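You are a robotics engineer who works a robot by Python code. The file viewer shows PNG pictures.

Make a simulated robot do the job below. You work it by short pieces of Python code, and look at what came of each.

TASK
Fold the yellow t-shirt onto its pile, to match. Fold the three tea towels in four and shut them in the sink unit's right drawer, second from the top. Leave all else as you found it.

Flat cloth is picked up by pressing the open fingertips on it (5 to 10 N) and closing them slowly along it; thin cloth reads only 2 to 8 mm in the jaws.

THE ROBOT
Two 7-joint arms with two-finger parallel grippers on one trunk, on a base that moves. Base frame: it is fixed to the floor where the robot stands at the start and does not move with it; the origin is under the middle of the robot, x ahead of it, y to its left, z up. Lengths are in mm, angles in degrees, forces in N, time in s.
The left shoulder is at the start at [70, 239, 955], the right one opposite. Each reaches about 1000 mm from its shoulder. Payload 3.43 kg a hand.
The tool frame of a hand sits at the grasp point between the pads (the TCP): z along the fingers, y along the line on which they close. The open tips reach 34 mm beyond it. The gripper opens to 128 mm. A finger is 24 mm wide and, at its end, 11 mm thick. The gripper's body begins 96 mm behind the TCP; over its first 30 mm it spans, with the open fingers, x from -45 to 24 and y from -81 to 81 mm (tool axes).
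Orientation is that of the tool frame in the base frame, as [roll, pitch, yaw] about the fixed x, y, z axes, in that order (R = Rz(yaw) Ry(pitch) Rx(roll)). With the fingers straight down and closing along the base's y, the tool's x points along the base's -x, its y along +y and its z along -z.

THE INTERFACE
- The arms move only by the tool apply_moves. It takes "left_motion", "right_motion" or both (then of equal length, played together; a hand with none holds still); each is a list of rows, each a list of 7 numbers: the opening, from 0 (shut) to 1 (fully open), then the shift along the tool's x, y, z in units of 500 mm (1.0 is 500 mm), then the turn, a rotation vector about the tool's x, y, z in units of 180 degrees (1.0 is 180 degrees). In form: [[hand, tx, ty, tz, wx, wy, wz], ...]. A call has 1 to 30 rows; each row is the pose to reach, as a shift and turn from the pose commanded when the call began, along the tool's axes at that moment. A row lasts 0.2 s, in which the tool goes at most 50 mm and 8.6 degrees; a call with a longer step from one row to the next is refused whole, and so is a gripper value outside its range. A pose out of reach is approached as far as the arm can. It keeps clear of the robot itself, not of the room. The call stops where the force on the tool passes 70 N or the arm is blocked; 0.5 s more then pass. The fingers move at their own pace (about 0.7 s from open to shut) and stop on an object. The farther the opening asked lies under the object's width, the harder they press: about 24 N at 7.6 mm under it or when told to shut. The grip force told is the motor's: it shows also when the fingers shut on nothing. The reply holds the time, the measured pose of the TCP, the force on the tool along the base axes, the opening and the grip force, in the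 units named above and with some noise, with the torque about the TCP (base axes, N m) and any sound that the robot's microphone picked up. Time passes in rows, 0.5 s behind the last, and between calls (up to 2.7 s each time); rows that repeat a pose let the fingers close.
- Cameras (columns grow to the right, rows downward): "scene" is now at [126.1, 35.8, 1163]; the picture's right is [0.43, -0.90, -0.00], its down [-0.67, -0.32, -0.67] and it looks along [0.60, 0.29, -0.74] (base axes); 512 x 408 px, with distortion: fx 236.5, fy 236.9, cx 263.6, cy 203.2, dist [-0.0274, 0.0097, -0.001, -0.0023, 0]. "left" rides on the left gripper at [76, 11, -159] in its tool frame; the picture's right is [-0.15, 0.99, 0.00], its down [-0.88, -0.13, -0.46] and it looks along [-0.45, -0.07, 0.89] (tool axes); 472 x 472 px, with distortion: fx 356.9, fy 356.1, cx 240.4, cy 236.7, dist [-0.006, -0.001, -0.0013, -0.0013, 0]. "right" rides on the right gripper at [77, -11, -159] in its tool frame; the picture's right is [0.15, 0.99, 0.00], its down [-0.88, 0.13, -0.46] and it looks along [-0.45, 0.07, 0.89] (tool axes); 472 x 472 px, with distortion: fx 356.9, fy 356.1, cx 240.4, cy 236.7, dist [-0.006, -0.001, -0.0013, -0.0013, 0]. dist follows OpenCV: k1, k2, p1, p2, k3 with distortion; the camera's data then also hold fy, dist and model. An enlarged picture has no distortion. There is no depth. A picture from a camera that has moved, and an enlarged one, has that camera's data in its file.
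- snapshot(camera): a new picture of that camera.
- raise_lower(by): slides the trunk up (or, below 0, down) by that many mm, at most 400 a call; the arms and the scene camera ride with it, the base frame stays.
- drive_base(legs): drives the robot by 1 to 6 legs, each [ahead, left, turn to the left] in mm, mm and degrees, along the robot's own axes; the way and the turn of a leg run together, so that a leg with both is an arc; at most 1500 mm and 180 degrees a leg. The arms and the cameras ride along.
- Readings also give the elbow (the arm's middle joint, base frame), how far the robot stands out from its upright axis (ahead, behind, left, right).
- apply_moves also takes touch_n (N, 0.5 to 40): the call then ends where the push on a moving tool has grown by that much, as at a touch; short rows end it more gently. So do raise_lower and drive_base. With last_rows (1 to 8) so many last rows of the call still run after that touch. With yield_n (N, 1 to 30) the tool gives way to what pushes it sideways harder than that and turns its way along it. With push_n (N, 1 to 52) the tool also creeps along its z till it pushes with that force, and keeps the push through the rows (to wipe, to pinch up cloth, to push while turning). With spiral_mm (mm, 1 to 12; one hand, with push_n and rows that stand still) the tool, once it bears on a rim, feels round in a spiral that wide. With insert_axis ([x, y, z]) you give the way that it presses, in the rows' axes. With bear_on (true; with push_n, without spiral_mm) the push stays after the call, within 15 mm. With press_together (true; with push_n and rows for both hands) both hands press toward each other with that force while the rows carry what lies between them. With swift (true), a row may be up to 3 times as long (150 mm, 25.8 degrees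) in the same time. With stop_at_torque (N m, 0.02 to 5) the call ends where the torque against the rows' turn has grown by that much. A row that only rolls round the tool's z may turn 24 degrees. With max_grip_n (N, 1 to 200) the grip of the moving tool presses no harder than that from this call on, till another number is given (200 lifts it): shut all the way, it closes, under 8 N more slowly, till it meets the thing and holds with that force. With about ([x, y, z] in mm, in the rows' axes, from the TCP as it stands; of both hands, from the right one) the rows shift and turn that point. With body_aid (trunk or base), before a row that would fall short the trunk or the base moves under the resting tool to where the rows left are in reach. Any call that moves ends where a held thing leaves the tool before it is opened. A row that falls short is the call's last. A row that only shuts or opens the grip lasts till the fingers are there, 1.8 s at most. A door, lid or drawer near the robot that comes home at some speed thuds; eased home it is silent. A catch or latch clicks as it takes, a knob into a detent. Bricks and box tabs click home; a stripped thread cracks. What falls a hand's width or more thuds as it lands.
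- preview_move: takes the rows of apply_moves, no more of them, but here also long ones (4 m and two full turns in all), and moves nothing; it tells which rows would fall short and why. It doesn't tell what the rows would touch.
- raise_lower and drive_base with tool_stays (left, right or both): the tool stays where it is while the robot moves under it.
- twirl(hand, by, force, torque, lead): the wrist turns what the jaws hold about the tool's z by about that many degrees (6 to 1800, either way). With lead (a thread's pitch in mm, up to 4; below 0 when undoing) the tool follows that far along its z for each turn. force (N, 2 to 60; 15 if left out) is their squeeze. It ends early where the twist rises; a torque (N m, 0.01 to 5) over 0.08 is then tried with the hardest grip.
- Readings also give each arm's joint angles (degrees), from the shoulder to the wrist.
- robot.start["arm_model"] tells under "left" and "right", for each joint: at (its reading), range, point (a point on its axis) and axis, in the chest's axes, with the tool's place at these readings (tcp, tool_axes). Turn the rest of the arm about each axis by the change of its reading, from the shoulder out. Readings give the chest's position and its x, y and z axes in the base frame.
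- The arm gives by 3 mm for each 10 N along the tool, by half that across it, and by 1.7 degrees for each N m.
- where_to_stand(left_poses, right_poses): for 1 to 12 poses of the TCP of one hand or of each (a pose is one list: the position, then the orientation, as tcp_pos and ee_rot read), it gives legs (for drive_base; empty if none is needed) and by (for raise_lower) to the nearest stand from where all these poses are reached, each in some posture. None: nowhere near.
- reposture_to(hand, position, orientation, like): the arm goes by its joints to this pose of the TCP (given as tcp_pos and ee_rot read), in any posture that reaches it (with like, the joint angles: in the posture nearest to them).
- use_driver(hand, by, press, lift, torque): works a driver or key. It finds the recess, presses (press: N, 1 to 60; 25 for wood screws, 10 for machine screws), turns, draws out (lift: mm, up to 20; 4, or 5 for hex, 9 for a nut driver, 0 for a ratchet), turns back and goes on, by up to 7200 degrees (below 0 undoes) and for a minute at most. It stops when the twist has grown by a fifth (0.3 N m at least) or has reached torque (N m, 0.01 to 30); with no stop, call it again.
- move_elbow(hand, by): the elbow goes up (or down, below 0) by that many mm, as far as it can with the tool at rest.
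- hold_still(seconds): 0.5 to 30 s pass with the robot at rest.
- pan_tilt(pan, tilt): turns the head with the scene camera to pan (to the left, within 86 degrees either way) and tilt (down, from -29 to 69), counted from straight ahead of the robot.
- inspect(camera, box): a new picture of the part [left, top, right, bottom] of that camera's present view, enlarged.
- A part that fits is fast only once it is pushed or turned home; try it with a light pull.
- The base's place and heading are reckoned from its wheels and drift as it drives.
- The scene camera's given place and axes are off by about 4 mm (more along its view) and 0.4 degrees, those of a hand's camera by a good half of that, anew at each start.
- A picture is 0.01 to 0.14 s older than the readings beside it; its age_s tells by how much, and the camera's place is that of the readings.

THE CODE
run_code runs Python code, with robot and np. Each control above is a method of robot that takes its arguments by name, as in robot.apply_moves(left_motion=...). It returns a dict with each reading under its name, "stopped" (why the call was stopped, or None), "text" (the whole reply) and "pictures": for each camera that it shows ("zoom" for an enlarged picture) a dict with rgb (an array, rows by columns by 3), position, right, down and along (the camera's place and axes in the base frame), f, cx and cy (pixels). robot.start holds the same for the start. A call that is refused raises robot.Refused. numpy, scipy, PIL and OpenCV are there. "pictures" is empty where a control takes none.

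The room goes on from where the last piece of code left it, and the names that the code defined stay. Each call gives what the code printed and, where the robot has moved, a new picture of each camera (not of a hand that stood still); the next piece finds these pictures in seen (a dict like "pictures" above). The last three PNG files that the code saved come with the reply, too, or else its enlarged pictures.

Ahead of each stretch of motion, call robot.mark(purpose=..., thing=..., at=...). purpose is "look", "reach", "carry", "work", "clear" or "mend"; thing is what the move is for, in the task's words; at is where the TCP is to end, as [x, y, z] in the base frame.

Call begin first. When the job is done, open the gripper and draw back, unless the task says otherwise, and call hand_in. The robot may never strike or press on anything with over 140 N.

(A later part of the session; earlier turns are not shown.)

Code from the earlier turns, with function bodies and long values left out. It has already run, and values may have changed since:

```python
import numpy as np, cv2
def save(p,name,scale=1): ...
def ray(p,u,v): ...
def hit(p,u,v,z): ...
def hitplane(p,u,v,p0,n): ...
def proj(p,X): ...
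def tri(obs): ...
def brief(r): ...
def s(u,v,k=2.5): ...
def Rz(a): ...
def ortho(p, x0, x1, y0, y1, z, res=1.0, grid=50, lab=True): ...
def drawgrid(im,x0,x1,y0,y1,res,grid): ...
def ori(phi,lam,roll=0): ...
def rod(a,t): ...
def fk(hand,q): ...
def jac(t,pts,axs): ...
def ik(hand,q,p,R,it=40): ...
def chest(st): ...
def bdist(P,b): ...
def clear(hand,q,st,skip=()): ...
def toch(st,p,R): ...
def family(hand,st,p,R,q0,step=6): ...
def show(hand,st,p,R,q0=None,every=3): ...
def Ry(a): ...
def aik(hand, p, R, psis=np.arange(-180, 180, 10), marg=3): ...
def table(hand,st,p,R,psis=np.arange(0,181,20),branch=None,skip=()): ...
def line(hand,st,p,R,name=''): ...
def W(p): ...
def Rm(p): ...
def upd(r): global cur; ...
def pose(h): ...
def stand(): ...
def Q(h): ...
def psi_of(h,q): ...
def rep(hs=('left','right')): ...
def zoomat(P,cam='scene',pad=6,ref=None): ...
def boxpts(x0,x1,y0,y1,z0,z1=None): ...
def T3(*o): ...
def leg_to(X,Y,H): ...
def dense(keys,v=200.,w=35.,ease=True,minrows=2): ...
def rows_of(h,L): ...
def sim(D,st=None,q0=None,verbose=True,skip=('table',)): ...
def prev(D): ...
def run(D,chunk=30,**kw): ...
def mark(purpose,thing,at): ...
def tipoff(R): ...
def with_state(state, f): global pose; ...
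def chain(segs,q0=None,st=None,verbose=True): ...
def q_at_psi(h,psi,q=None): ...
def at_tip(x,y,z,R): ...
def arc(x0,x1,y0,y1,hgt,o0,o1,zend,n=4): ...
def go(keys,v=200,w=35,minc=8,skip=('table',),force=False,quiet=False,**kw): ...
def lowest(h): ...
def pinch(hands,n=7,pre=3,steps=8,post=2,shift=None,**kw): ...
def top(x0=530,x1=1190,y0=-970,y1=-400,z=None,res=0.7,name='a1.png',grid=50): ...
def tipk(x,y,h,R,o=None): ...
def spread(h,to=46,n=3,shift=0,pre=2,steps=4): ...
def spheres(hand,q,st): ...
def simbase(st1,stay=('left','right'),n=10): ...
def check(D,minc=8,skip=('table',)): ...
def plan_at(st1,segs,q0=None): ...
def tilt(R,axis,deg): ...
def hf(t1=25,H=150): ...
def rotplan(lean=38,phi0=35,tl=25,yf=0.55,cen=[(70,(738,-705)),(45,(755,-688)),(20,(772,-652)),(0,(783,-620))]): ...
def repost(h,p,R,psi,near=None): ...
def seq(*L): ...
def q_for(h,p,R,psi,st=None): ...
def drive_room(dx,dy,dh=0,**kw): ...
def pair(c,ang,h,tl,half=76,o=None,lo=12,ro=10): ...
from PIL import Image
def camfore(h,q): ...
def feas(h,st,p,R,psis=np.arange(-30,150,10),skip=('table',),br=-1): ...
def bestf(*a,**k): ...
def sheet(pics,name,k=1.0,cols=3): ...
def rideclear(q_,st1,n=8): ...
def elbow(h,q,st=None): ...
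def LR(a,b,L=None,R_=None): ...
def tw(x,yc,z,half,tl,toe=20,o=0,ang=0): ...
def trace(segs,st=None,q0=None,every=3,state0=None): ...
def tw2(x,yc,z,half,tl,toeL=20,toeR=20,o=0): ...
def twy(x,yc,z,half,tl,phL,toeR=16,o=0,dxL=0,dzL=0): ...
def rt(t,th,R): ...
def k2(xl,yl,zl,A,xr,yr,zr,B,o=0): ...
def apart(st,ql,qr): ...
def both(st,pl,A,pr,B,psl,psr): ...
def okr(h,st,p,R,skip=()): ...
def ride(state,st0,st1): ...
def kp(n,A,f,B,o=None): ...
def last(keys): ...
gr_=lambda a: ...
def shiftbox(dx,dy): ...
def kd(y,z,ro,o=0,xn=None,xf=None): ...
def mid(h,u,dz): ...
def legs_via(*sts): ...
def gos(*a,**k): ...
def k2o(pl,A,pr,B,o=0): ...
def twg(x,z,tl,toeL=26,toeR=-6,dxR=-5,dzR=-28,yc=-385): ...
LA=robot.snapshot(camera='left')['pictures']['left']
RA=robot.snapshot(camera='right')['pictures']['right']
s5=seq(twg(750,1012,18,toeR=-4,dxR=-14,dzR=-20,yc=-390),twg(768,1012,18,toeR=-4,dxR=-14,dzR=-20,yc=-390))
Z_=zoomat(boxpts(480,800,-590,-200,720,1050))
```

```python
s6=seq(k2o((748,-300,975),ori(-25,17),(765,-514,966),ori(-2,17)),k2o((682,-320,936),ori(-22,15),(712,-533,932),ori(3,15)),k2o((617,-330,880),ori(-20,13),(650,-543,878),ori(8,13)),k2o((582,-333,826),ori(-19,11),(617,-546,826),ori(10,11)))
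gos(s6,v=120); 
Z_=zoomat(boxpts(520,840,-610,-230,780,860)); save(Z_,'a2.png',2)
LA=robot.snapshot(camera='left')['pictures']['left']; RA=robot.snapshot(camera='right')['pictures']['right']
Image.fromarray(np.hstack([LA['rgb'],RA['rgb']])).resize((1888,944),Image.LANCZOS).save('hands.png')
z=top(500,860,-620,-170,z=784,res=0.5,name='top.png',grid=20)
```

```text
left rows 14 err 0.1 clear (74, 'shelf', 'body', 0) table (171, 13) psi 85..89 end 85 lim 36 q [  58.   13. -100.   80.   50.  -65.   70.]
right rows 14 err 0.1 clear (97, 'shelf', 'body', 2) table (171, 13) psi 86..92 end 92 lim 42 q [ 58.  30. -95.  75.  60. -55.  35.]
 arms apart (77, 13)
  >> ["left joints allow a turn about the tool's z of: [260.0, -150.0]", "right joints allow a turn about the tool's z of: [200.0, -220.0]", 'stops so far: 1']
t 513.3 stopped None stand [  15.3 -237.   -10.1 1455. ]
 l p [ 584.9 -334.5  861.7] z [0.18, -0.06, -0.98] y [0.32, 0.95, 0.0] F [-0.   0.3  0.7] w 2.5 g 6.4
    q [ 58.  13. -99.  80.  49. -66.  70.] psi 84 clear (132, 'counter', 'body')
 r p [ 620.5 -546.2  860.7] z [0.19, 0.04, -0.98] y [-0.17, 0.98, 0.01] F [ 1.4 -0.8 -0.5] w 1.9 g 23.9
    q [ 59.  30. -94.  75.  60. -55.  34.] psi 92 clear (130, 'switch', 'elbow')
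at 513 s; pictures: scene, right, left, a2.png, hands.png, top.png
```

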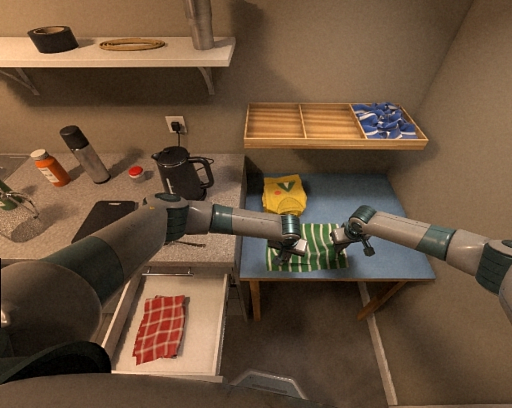

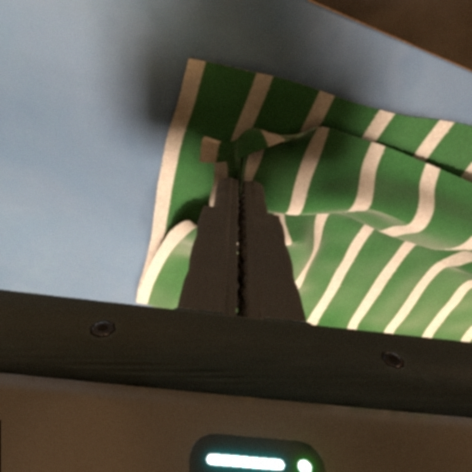

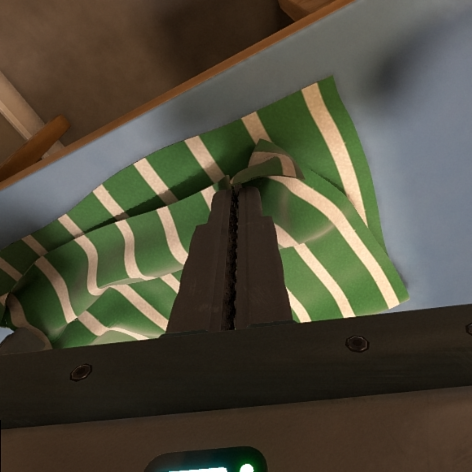

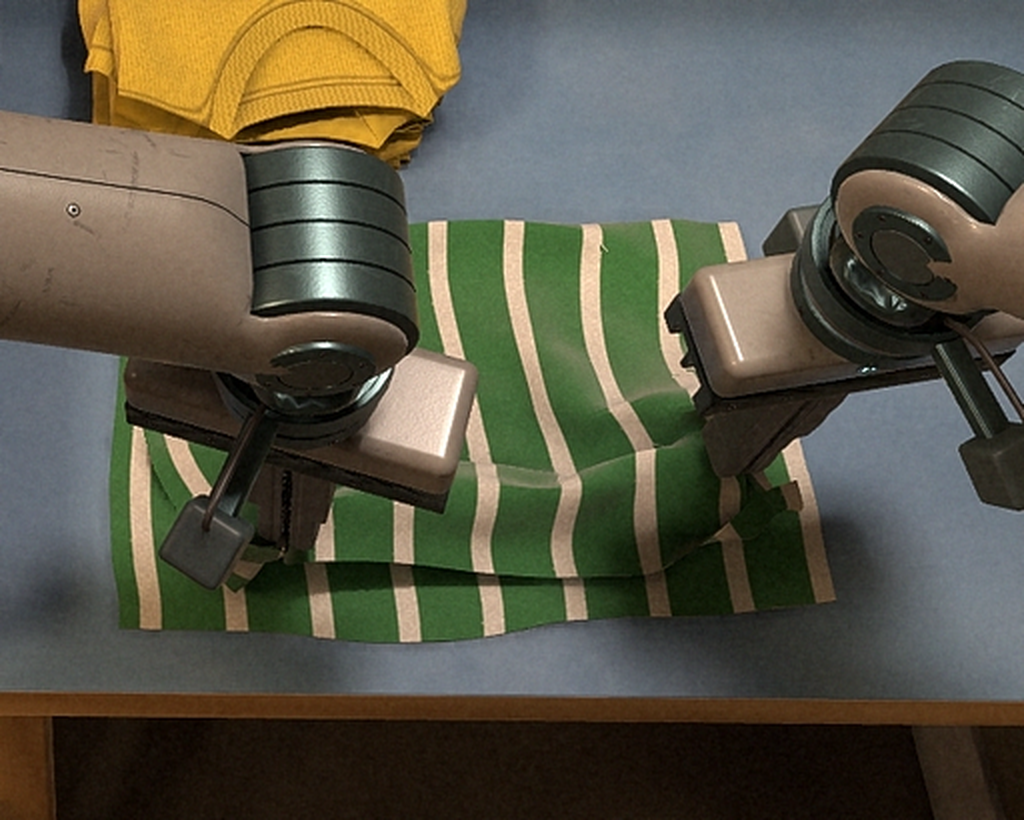

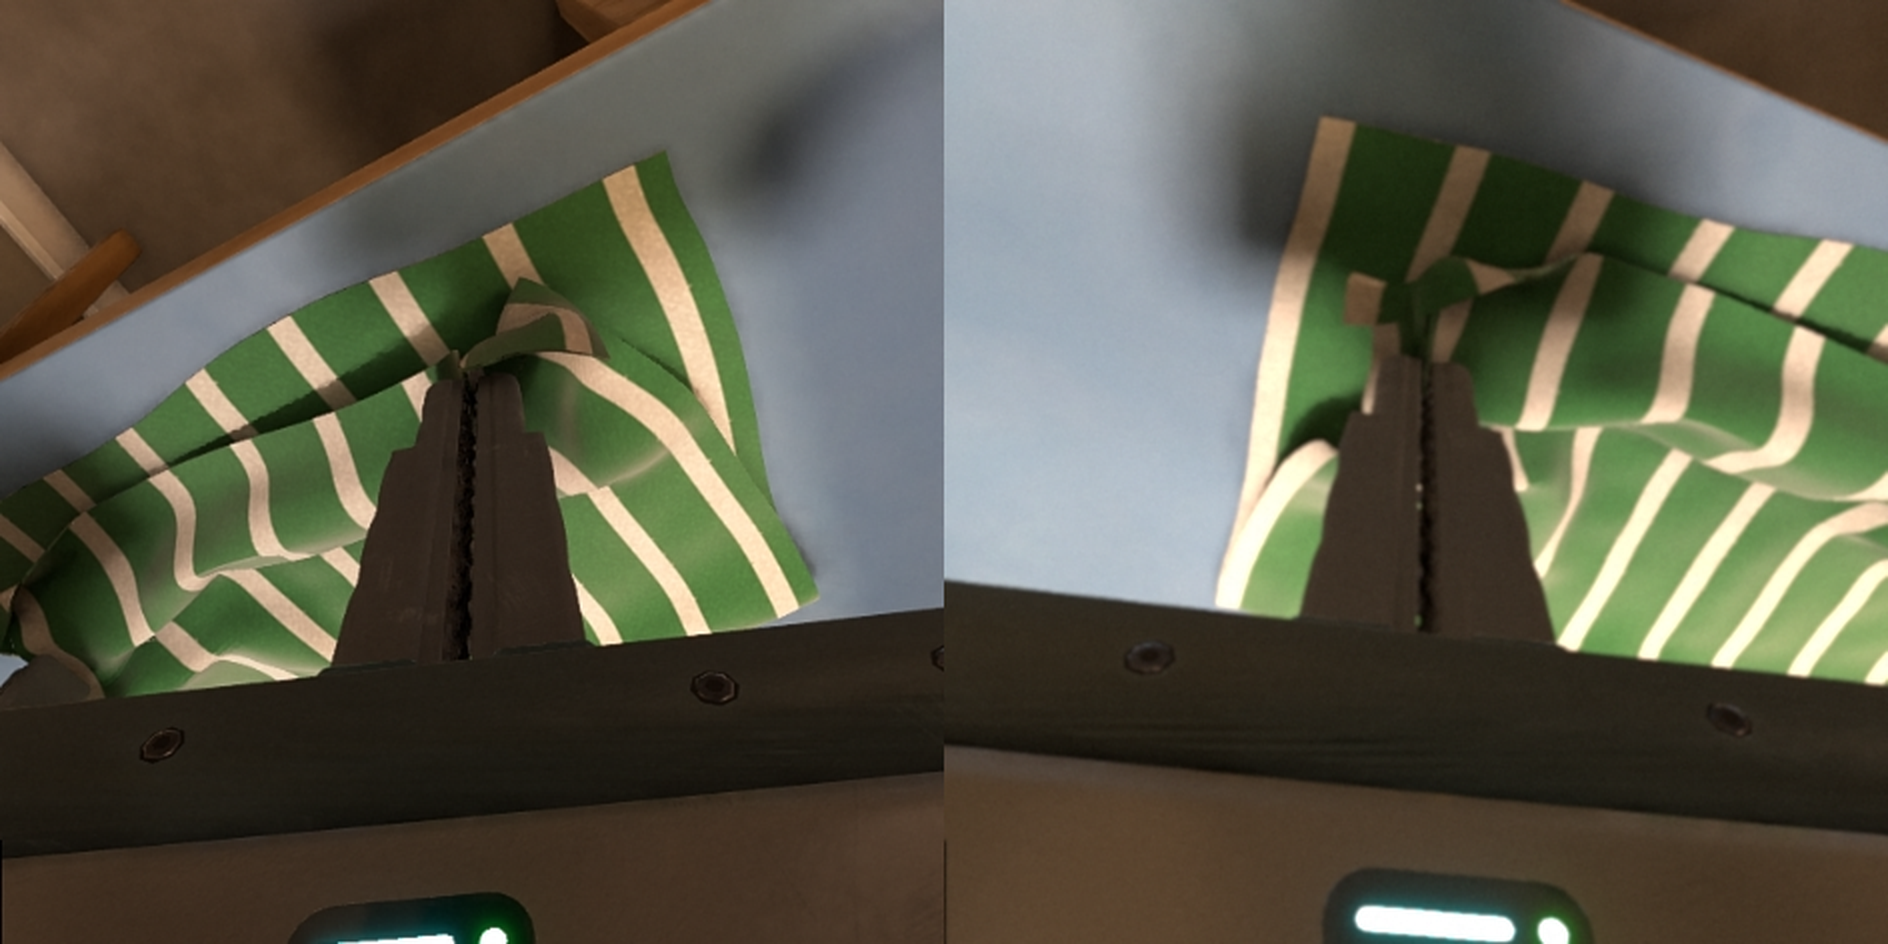

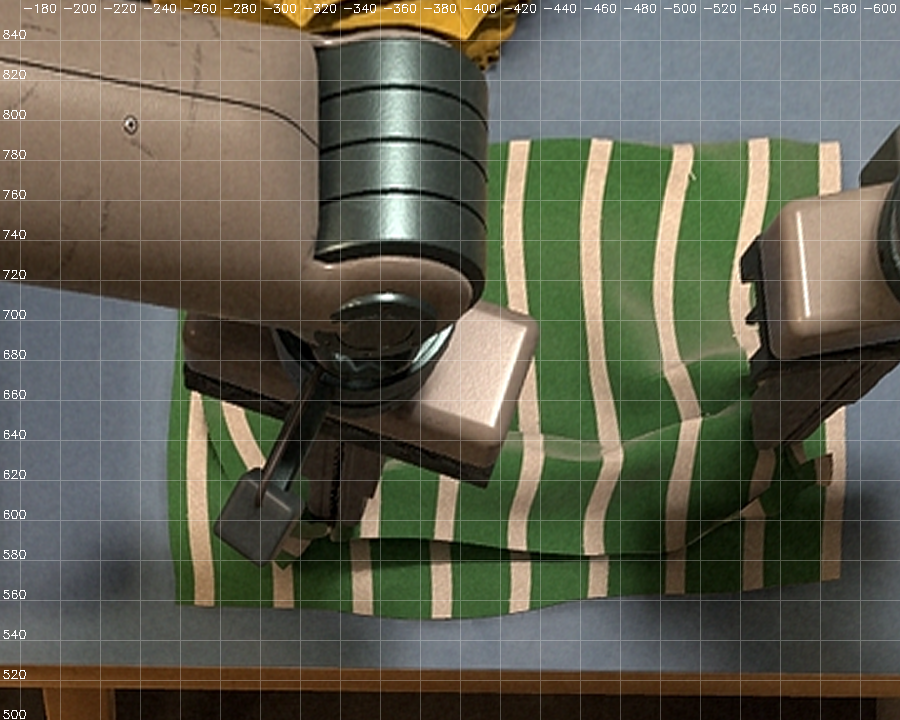

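```python
A4=ori(-15,9); B4=ori(8,9)
gos(seq(k2o((573,-333,800),A4,(604,-546,790),B4)),v=50,quiet=True)
mark('clear','green tea towel',(604,-560,900))
gos(seq(k2o((575,-324,800),A4,(606,-555,789),B4,18),k2o((578,-312,800),A4,(608,-566,789),B4,42)),v=35,quiet=True)
gos(seq(k2o((578,-315,830),A4,(612,-564,825),B4,44),k2o((580,-345,885),ori(-15,9),(700,-520,890),ori(8,14),44)),v=140,quiet=True); rep()
z=top(500,860,-620,-170,z=784,res=0.5,name='top.png',grid=20)
```

```text
>> ["left joints allow a turn about the tool's z of: [260.0, -140.0]", "right joints allow a turn about the tool's z of: [200.0, -210.0]", 'stops so far: 1']
  >> ["left joints allow a turn about the tool's z of: [260.0, -150.0]", "right joints allow a turn about the tool's z of: [200.0, -210.0]", 'stops so far: 1']
  >> ["left joints allow a turn about the tool's z of: [260.0, -140.0]", "right joints allow a turn about the tool's z of: [150.0, -210.0]", 'stops so far: 1']
t 519.4 stopped None stand [  15.7 -236.8  -10.1 1454.7]
 l p [ 584.1 -345.5  920.1] z [0.16, -0.04, -0.99] y [0.26, 0.97, 0.0] F [-0.4  1.4 -0.2] w 42.4 g 0.0
    q [ 62.  13. -97.  85.  54. -73.  75.] psi 84 clear (175, 'counter', 'body')
 r p [ 701.4 -519.   926.1] z [0.24, 0.04, -0.97] y [-0.14, 0.99, 0.0] F [ 1.  -1.3 -0.2] w 42.2 g 0.0
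    q [ 65.  24. -92.  68.  64. -58.  32.] psi 89 clear (156, 'switch', 'elbow')
at 519 s; pictures: scene, right, left, top.png
```

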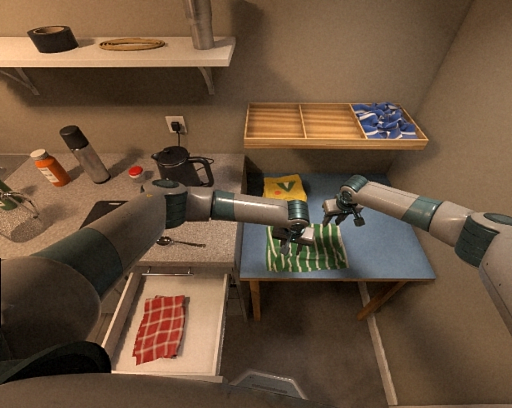

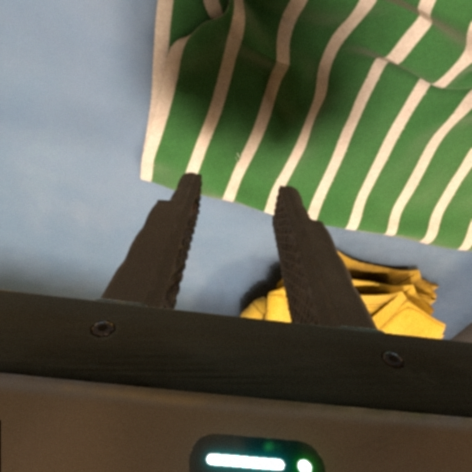

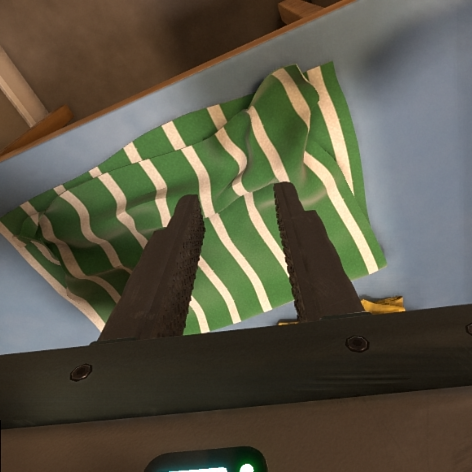

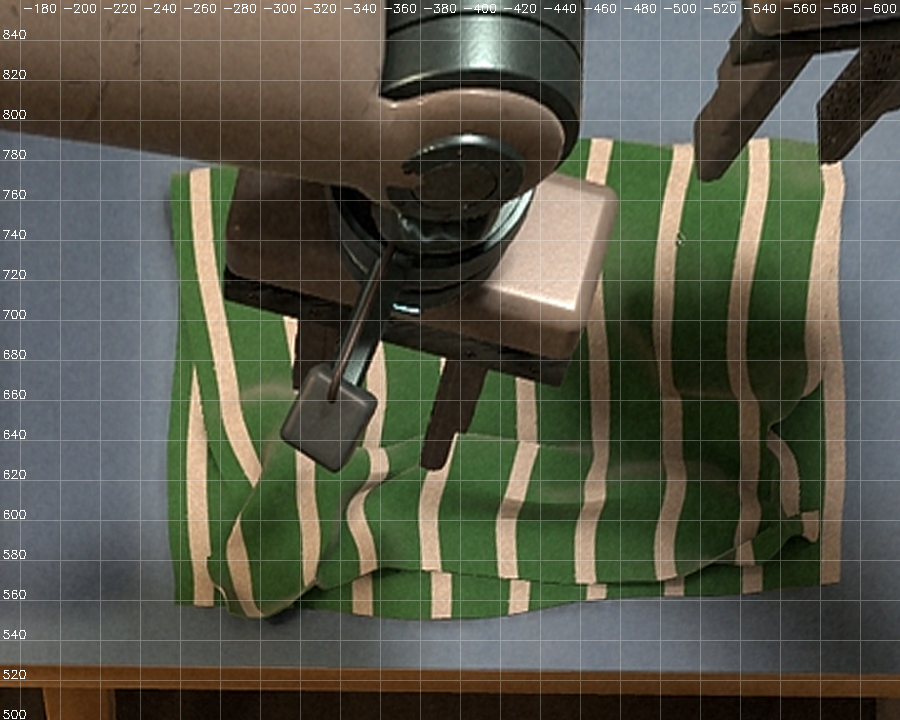

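```python
import inspect as _i
import dis
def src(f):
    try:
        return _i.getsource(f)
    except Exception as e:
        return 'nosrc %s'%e
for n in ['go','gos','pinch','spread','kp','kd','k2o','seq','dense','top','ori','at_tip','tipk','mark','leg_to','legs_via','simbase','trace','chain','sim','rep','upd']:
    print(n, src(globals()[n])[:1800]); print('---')
```

```text
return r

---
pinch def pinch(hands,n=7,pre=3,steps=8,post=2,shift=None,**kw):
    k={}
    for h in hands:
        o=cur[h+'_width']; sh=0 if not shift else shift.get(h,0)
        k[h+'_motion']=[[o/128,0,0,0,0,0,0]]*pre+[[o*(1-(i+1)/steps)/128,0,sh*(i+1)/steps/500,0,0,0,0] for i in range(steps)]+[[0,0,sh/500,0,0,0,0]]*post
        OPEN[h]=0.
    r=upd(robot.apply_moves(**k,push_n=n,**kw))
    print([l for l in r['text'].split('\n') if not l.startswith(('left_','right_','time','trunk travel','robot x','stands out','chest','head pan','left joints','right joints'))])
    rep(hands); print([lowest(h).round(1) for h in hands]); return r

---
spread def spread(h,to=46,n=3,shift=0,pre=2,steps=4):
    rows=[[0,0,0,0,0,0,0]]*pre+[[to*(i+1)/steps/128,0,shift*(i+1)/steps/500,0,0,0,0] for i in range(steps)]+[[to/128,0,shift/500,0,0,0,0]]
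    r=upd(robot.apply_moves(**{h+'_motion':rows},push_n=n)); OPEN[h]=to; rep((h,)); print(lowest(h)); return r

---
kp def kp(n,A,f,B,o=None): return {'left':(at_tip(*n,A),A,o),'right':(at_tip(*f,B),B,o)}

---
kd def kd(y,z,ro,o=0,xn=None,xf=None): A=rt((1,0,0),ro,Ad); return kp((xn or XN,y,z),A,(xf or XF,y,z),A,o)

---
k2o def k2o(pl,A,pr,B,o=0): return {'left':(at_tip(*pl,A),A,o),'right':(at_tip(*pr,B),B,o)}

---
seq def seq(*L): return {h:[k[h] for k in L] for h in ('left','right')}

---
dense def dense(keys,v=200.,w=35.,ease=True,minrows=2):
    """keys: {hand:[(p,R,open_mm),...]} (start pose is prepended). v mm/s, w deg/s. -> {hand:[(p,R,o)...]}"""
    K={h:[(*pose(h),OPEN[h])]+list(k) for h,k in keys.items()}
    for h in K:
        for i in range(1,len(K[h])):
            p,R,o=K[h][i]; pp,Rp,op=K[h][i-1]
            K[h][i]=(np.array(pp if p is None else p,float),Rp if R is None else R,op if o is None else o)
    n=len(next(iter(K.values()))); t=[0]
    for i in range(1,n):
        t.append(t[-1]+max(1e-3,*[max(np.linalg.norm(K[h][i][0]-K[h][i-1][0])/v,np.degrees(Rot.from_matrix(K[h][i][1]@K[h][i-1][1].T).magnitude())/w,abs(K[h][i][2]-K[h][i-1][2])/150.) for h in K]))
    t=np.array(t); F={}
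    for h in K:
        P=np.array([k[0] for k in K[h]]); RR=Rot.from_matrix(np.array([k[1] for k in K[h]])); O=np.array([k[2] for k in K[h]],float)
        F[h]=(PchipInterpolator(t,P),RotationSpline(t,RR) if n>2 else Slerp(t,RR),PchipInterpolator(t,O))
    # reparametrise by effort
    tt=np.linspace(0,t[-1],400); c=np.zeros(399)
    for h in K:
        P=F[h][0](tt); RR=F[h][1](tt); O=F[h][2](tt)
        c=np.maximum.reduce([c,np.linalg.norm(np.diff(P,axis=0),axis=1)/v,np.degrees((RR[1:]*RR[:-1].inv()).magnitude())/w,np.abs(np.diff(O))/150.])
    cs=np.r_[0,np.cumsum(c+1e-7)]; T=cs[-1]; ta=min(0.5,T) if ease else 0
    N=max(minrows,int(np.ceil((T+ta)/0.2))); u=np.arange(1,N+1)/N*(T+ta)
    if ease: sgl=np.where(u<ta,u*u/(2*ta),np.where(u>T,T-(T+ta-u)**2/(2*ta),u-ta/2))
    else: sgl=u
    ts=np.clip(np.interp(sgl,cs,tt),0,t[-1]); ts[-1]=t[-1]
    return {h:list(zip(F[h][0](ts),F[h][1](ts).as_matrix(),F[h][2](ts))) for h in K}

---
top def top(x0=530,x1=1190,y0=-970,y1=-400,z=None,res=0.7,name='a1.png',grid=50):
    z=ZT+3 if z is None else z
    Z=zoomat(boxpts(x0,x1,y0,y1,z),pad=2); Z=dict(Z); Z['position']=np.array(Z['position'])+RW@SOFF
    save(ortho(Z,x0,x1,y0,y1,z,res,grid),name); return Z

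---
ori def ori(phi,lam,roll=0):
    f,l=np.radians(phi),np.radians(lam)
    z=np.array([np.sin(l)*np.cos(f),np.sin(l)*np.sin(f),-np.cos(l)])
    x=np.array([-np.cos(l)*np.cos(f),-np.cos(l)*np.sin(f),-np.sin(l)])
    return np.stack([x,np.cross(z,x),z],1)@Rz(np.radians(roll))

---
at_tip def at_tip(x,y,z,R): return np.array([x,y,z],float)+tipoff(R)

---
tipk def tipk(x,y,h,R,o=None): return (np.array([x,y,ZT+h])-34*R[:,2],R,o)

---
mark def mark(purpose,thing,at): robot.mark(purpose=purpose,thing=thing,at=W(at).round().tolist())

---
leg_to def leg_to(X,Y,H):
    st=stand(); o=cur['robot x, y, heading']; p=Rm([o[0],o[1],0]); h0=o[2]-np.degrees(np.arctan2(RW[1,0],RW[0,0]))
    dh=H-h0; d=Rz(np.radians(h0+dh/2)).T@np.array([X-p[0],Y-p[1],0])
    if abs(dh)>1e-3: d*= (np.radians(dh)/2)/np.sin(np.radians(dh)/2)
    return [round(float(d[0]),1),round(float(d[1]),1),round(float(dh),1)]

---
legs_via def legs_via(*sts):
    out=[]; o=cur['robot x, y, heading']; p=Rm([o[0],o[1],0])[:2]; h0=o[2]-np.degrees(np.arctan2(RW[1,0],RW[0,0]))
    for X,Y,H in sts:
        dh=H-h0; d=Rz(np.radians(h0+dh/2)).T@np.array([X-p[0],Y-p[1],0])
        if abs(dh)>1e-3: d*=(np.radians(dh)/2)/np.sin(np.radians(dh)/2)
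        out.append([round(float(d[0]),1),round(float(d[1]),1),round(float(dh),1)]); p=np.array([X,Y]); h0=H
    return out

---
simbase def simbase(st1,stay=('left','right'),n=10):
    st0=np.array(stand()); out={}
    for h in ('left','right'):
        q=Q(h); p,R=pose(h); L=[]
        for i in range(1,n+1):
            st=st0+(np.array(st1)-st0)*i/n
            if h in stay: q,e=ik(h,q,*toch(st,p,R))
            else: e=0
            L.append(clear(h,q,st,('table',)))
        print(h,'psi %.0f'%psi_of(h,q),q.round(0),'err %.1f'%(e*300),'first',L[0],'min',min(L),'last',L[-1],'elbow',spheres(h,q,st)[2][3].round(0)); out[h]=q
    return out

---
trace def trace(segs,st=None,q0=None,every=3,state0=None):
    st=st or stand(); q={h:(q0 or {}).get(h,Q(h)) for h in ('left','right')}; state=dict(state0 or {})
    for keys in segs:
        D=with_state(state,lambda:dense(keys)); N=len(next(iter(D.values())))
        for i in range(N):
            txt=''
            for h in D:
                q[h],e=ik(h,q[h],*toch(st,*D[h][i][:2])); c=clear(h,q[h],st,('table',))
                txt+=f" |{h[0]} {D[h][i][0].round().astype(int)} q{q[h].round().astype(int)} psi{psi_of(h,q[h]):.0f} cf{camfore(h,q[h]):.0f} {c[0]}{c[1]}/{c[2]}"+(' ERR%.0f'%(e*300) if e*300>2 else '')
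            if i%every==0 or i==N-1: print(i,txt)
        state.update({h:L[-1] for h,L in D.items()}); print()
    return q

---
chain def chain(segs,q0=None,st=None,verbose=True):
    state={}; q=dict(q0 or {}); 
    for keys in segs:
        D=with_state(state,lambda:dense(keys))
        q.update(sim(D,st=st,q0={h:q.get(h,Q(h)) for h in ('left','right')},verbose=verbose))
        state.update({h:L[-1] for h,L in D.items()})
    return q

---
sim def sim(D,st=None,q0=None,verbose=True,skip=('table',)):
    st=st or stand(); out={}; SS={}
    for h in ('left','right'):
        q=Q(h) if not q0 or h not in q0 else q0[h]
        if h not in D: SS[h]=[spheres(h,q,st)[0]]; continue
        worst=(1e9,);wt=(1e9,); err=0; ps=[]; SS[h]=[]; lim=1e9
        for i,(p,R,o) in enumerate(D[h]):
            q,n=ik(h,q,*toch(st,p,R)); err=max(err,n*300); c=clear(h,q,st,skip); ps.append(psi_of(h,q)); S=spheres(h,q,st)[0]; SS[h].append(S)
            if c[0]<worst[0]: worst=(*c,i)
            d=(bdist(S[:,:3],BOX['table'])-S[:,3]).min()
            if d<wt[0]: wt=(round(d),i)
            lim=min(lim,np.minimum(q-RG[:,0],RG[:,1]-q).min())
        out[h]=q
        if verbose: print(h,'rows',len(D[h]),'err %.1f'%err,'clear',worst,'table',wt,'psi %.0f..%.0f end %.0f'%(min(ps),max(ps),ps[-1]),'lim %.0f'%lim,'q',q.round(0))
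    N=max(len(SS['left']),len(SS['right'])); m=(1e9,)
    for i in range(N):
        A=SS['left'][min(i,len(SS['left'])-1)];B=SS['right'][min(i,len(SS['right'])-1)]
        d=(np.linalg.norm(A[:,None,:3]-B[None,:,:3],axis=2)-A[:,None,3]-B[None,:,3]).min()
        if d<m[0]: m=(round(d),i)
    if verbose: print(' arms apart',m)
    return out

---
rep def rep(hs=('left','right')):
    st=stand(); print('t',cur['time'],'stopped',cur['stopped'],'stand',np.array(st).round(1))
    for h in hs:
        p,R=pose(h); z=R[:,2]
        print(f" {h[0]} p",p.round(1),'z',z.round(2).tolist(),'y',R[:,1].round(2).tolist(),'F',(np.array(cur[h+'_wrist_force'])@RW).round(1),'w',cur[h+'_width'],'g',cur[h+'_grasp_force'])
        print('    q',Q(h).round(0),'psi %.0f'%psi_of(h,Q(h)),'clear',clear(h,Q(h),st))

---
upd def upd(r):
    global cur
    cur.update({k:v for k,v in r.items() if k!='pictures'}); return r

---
at 519 s; pictures: none, as the robot has not moved
```

```python
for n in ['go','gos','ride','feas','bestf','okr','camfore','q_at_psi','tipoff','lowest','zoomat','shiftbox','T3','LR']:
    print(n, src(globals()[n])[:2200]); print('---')
rep()
Z=top(500,860,-640,-200,res=0.5,name='a1.png',grid=20)
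P=robot.snapshot(camera='scene')['pictures']['scene']; save(P,'a2.png',2)
```

```text
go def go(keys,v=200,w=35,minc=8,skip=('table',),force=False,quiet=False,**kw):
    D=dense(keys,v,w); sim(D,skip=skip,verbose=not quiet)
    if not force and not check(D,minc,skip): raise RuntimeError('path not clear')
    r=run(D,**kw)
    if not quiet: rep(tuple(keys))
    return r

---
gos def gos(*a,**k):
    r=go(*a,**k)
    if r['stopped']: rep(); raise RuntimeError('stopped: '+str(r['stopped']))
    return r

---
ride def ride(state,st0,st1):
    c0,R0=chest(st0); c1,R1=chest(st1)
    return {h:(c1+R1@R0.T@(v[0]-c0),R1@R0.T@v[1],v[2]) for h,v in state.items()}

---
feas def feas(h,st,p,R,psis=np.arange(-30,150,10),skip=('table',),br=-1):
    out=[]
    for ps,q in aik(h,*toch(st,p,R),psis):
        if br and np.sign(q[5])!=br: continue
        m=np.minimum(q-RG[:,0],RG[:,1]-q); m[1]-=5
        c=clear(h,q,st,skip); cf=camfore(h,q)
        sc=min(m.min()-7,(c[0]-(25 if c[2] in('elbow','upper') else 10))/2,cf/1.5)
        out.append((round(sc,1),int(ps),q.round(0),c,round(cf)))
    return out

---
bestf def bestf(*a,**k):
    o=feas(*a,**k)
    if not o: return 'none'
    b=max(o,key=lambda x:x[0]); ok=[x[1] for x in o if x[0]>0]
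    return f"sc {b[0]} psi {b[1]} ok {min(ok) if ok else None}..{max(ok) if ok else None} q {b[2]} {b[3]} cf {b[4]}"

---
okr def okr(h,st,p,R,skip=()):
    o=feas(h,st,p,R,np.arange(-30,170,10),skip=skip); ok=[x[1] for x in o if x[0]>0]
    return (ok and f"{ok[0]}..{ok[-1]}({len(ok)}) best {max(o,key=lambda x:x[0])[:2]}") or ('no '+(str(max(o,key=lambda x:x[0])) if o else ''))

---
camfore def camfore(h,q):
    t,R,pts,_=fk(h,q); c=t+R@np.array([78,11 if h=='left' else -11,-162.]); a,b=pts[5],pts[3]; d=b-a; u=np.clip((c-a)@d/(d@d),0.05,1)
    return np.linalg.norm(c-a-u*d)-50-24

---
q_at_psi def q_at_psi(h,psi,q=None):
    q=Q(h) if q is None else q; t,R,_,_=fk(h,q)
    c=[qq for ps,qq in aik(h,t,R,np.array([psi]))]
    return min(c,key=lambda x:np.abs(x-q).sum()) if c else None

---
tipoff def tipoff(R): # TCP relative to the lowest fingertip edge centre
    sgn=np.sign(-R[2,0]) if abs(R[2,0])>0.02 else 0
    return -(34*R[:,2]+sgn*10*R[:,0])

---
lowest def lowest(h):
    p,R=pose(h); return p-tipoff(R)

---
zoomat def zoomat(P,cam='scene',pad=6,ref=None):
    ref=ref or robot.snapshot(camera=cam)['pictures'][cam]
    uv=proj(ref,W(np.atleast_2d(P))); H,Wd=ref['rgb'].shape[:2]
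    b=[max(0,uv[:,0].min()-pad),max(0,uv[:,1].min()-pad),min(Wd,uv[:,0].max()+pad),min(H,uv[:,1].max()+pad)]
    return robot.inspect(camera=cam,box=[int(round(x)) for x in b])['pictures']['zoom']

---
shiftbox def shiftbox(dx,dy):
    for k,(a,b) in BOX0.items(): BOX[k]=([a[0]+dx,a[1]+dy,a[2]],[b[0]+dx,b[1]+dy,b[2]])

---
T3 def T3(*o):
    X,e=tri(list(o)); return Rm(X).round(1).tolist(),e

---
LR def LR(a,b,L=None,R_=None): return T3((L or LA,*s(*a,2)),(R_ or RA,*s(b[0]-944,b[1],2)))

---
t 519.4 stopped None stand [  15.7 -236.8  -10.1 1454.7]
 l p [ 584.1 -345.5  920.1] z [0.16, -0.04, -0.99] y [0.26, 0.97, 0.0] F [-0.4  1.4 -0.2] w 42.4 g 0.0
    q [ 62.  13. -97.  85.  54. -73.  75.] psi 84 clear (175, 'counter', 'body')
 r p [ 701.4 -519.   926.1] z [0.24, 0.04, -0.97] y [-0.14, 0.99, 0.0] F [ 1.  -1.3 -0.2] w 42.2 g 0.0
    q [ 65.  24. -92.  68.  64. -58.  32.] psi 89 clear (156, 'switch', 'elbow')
at 519 s; pictures: a1.png, a2.png
```

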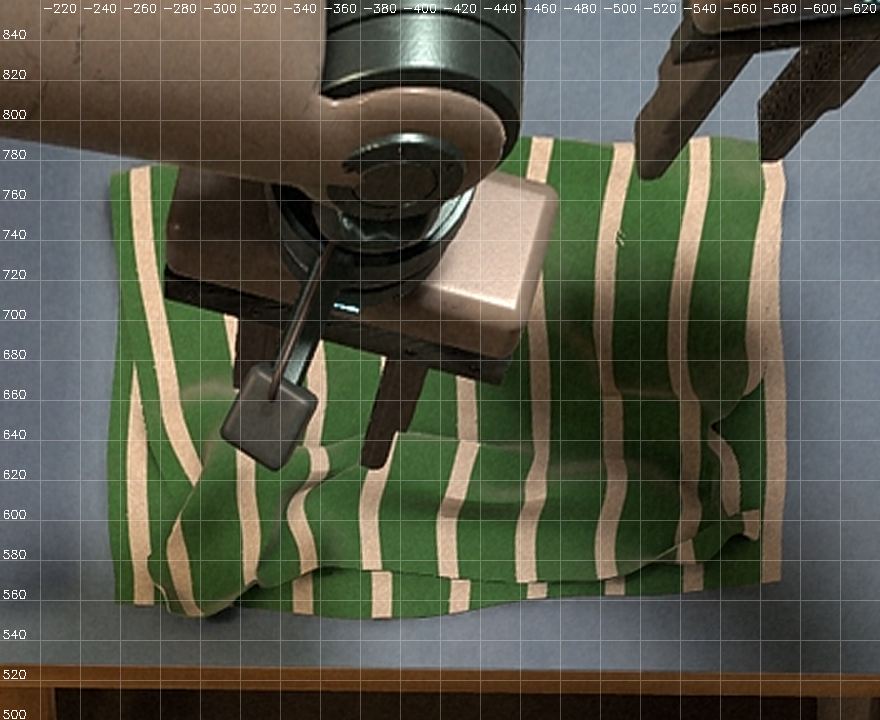

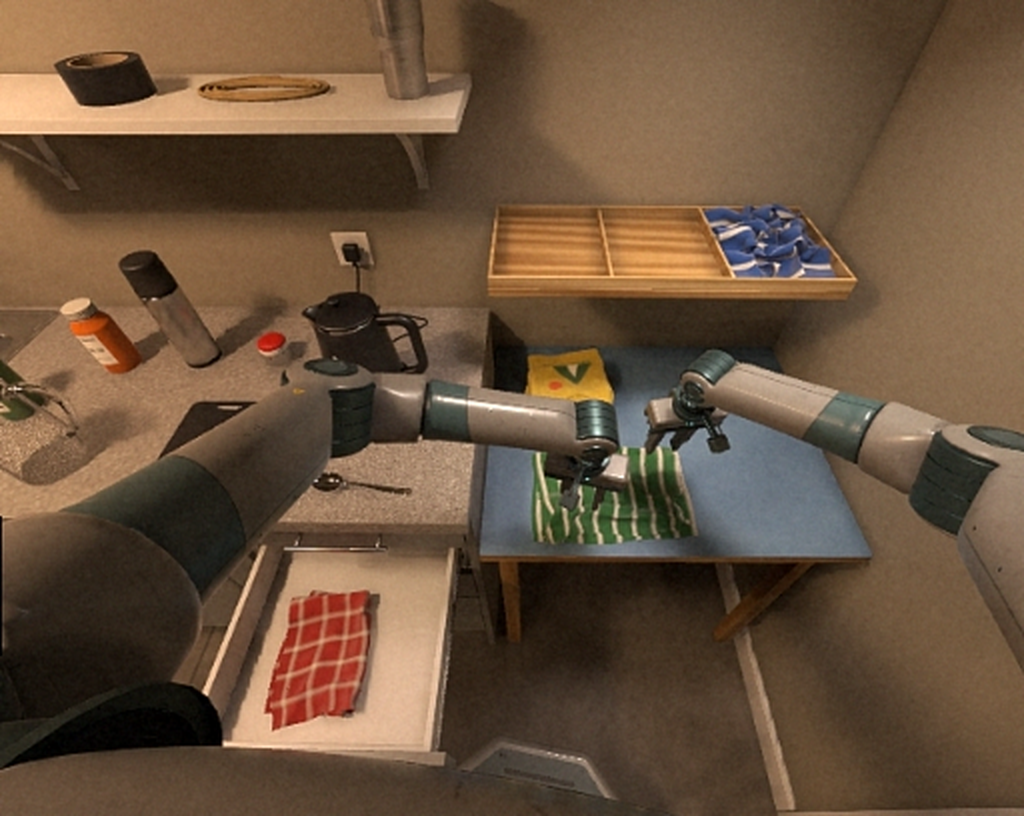

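```python
LA=robot.snapshot(camera='left')['pictures']['left']; RA=robot.snapshot(camera='right')['pictures']['right']
from PIL import Image
im=np.hstack([LA['rgb'],RA['rgb']]); Image.fromarray(im).resize((1888,944),Image.LANCZOS).save('a1.png')
q1=simbase((105,-335,9,1455))
print()
q2=simbase((100,-315,6,1455))
```

```text
left psi 81 [  60.    7. -103.   95.   50.  -75.   73.] err 0.1 first (171, 'counter', 'body') min (170, 'counter', 'body') last (170, 'counter', 'body') elbow [ 497.  -13. 1239.]
right psi 94 [ 57.  48. -93. 103.  47. -64.  68.] err 0.0 first (140, 'switch', 'elbow') min (38, 'switch', 'elbow') last (38, 'switch', 'elbow') elbow [ 514. -811. 1285.]

left psi 81 [  60.    7. -102.   94.   50.  -76.   75.] err 0.1 first (171, 'counter', 'body') min (170, 'counter', 'body') last (170, 'counter', 'body') elbow [ 507.  -12. 1239.]
right psi 94 [ 58.  46. -93. 100.  49. -63.  64.] err 0.0 first (142, 'switch', 'elbow') min (47, 'switch', 'elbow') last (47, 'switch', 'elbow') elbow [ 494. -801. 1285.]
at 519 s; pictures: a1.png
```

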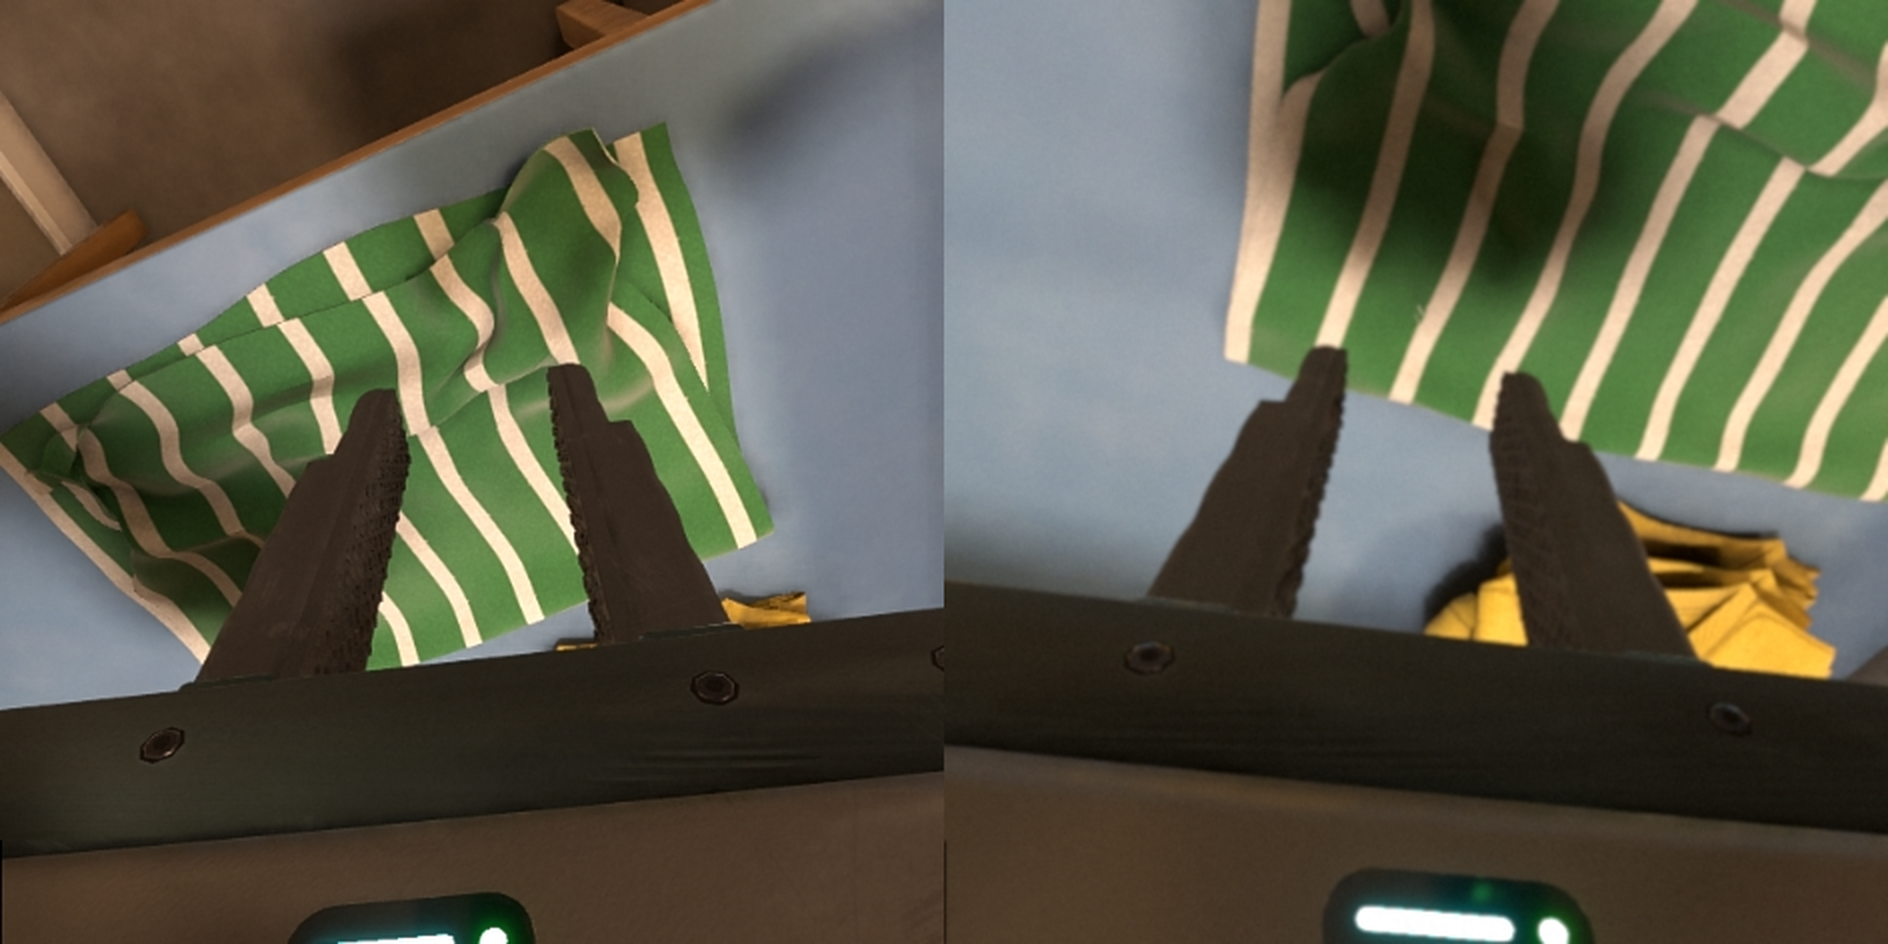

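```python
YM=-413
An=ori(4,5); Bf=ori(0,4)
K1=kp((560,YM+6,835),An,(756,YM-8,835),Bf,44); K2=kp((560,YM,783),An,(756,YM,783),Bf,44)
KL=kp((555,-368,1105),ori(-8,13),(745,-396,1105),ori(-8,11),0)
for st,qq in (((15.7,-236.8,-10.1,1455),None),((105,-335,9,1455),q1),((100,-315,6,1455),q2)):
    print(st); chain([seq(K1,K2),seq(KL)],q0=qq,st=st)
```

```text
(15.7, -236.8, -10.1, 1455)
left rows 8 err 0.1 clear (173, 'counter', 'body', 0) table (130, 7) psi 75..83 end 75 lim 20 q [ 53.  -3. -95.  56.  54. -67.  82.]
right rows 8 err 65.8 clear (84, 'shelf', 'wrist', 3) table (150, 7) psi 55..122 end 118 lim 20 q [  66.    1. -123.   29.  101.  -45.   29.]
 arms apart (-13, 4)
left rows 11 err 0.1 clear (200, 'counter', 'fore', 0) table (138, 0) psi 76..81 end 81 lim 21 q [ 76.  13. -87. 105.  64. -94.  93.]
right rows 11 err 99.4 clear (75, 'shelf', 'wrist', 3) table (164, 0) psi 83..92 end 88 lim 10 q [ 83.  11. -91.  67.  75. -79.  55.]
 arms apart (-25, 2)
(105, -335, 9, 1455)
left rows 8 err 0.1 clear (173, 'counter', 'body', 0) table (130, 7) psi 72..81 end 72 lim 18 q [  49.   -5. -102.   71.   47.  -72.   84.]
right rows 8 err 0.1 clear (43, 'switch', 'elbow', 0) table (131, 7) psi 87..94 end 87 lim 42 q [ 55.  22. -91.  63.  62. -61.  58.]
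 arms apart (30, 3)
left rows 11 err 0.1 clear (180, 'counter', 'fore', 0) table (138, 0) psi 72..77 end 77 lim 17 q [ 73.   4. -88. 116.  62. -98.  92.]
right rows 11 err 0.1 clear (71, 'shelf', 'wrist', 2) table (138, 0) psi 83..87 end 83 lim 24 q [ 76.  34. -84. 103.  68. -91.  86.]
 arms apart (38, 0)
(100, -315, 6, 1455)
left rows 8 err 0.1 clear (173, 'counter', 'body', 0) table (130, 7) psi 72..81 end 72 lim 18 q [  49.   -5. -101.   70.   47.  -72.   85.]
right rows 8 err 0.1 clear (53, 'switch', 'elbow', 0) table (131, 7) psi 87..93 end 87 lim 43 q [ 55.  20. -91.  59.  63. -60.  53.]
 arms apart (30, 3)
left rows 11 err 0.1 clear (179, 'counter', 'fore', 0) table (138, 0) psi 72..77 end 77 lim 17 q [ 73.   4. -88. 115.  62. -98.  94.]
right rows 11 err 0.1 clear (71, 'shelf', 'wrist', 2) table (138, 0) psi 83..87 end 83 lim 26 q [ 77.  32. -84. 101.  68. -89.  82.]
 arms apart (38, 0)
at 519 s; pictures: none, as the robot has not moved
```

```python
mark('reach','green tea towel',(560,YM,835))
leg=leg_to(95,-318,6.5); print(leg)
r=upd(robot.drive_base(legs=[leg],tool_stays='both')); rep()
K1=kp((560,YM,812),An,(756,YM,812),Bf,44)
K0=kp((560,YM+14,848),ori(-3,6),(752,YM-22,850),ori(2,6),44)
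r=gos(seq(K0,K1),v=150)
LA=robot.snapshot(camera='left')['pictures']['left']; RA=robot.snapshot(camera='right')['pictures']['right']
a=ortho(LA,500,700,-520,-320,783,0.3,20); b=ortho(RA,660,860,-520,-320,786,0.3,20)
print(type(a))
save(a,'a1.png'); save(b,'a2.png')
```

```text
[89.1, -79.4, 16.5]
t 522.7 stopped None stand [ 102.1 -318.7    6.8 1454.6]
 l p [ 585.7 -342.1  920.1] z [0.16, -0.04, -0.99] y [0.25, 0.97, -0.0] F [-0.4  0.4 -0.2] w 42.4 g 0.0
    q [  60.    7. -102.   95.   49.  -76.   75.] psi 81 clear (171, 'counter', 'body')
 r p [ 703.8 -515.1  926. ] z [0.24, 0.04, -0.97] y [-0.15, 0.99, 0.0] F [ 1.4 -0.8 -0.5] w 42.2 g 0.2
    q [ 59.  46. -93. 102.  48. -63.  65.] psi 94 clear (46, 'switch', 'elbow')
left rows 8 err 0.1 clear (170, 'counter', 'body', 0) table (159, 7) psi 71..80 end 71 lim 19 q [  51.   -4. -100.   75.   48.  -75.   87.]
right rows 8 err 0.1 clear (52, 'switch', 'elbow', 0) table (160, 7) psi 88..94 end 88 lim 44 q [ 57.  23. -92.  66.  63. -63.  57.]
 arms apart (37, 3)
  >> ["left joints allow a turn about the tool's z of: [270.0, -110.0]", "right joints allow a turn about the tool's z of: [140.0, -230.0]", 'stops so far: 1']
t 524.9 stopped None stand [ 102.9 -318.5    6.8 1454.8]
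 l p [ 566.9 -413.2  846.2] z [0.09, 0.01, -1.0] y [-0.07, 1.0, 0.01] F [-0.5  0.3  0.6] w 42.4 g 0.0
    q [  51.   -5. -100.   76.   47.  -76.   87.] psi 71 clear (162, 'table', 'body')
 r p [ 763.9 -413.2  846.1] z [0.07, -0.0, -1.0] y [0.0, 1.0, -0.0] F [ 1.6 -0.6 -0.1] w 42.2 g 0.0
    q [ 57.  23. -91.  67.  62. -64.  58.] psi 87 clear (69, 'shelf', 'wrist')
<class 'numpy.ndarray'>
at 525 s; pictures: scene, right, left, a1.png, a2.png
```

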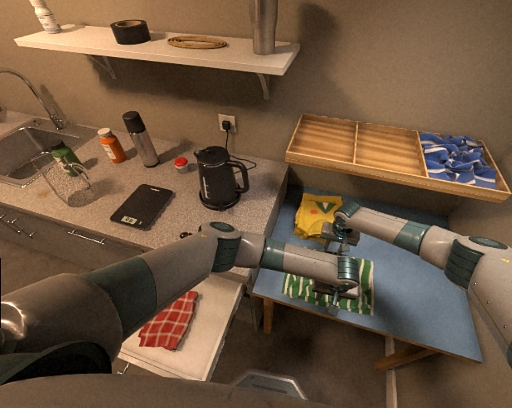

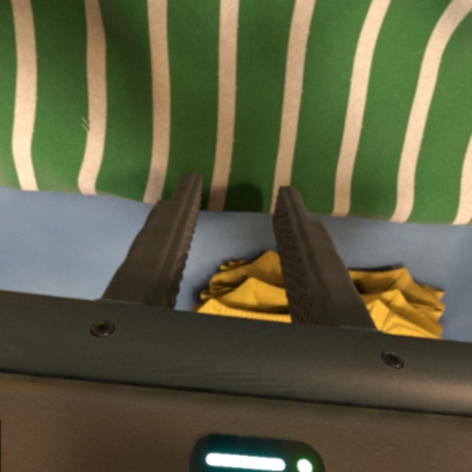

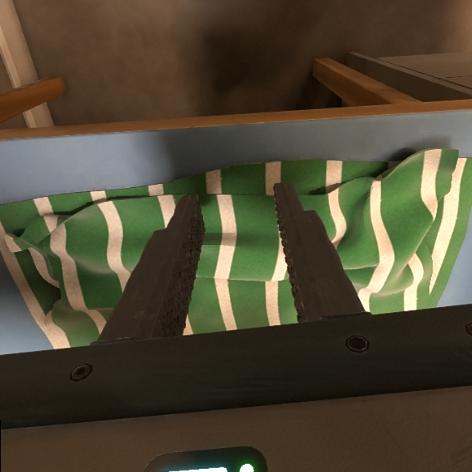

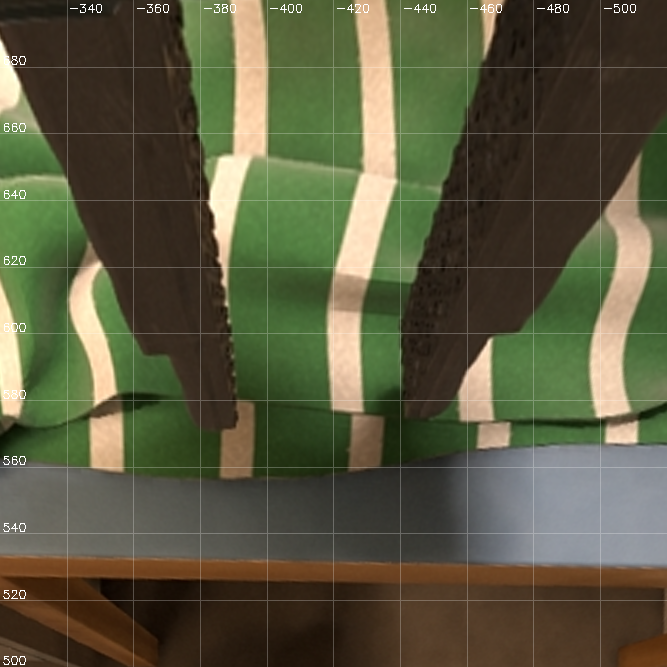

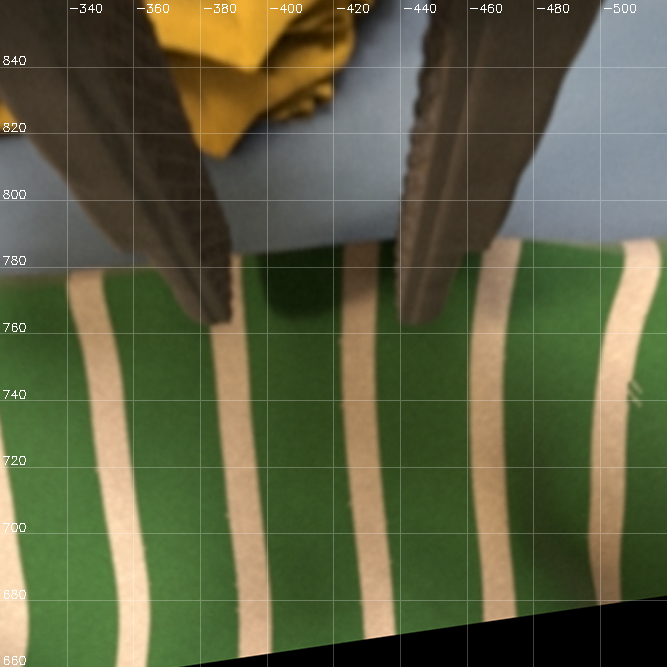

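```python
mark('reach','green tea towel',(570,YM,818))
r=gos(seq(kp((566,YM,786),An,(756,YM,789),Bf,44)),v=80,quiet=True)
mark('work','green tea towel',(570,YM,815))
r=pinch(('left','right'),n=6.5,pre=3,steps=4,post=1)
```

```text
>> ["left joints allow a turn about the tool's z of: [270.0, -110.0]", "right joints allow a turn about the tool's z of: [140.0, -230.0]", 'stops so far: 1']
['stops so far: 1']
t 534.3 stopped None stand [ 101.4 -318.2    6.8 1454.8]
 l p [ 574.5 -412.4  815.9] z [0.09, -0.0, -1.0] y [-0.07, 1.0, -0.01] F [-0.8 -0.3  7.2] w 0.0 g 2.0
    q [  48.   -6. -100.   69.   46.  -72.   83.] psi 70 clear (131, 'table', 'body')
 r p [ 765.1 -412.1  816.8] z [0.07, 0.01, -1.0] y [-0.0, 1.0, 0.01] F [1.1 0.1 6.3] w 7.6 g 19.7
    q [ 55.  21. -91.  61.  62. -61.  54.] psi 87 clear (84, 'shelf', 'wrist')
[array([ 567.6, -413.1,  781.1]), array([ 757.6, -411.9,  782.2])]
at 534 s; pictures: scene, right, left
```

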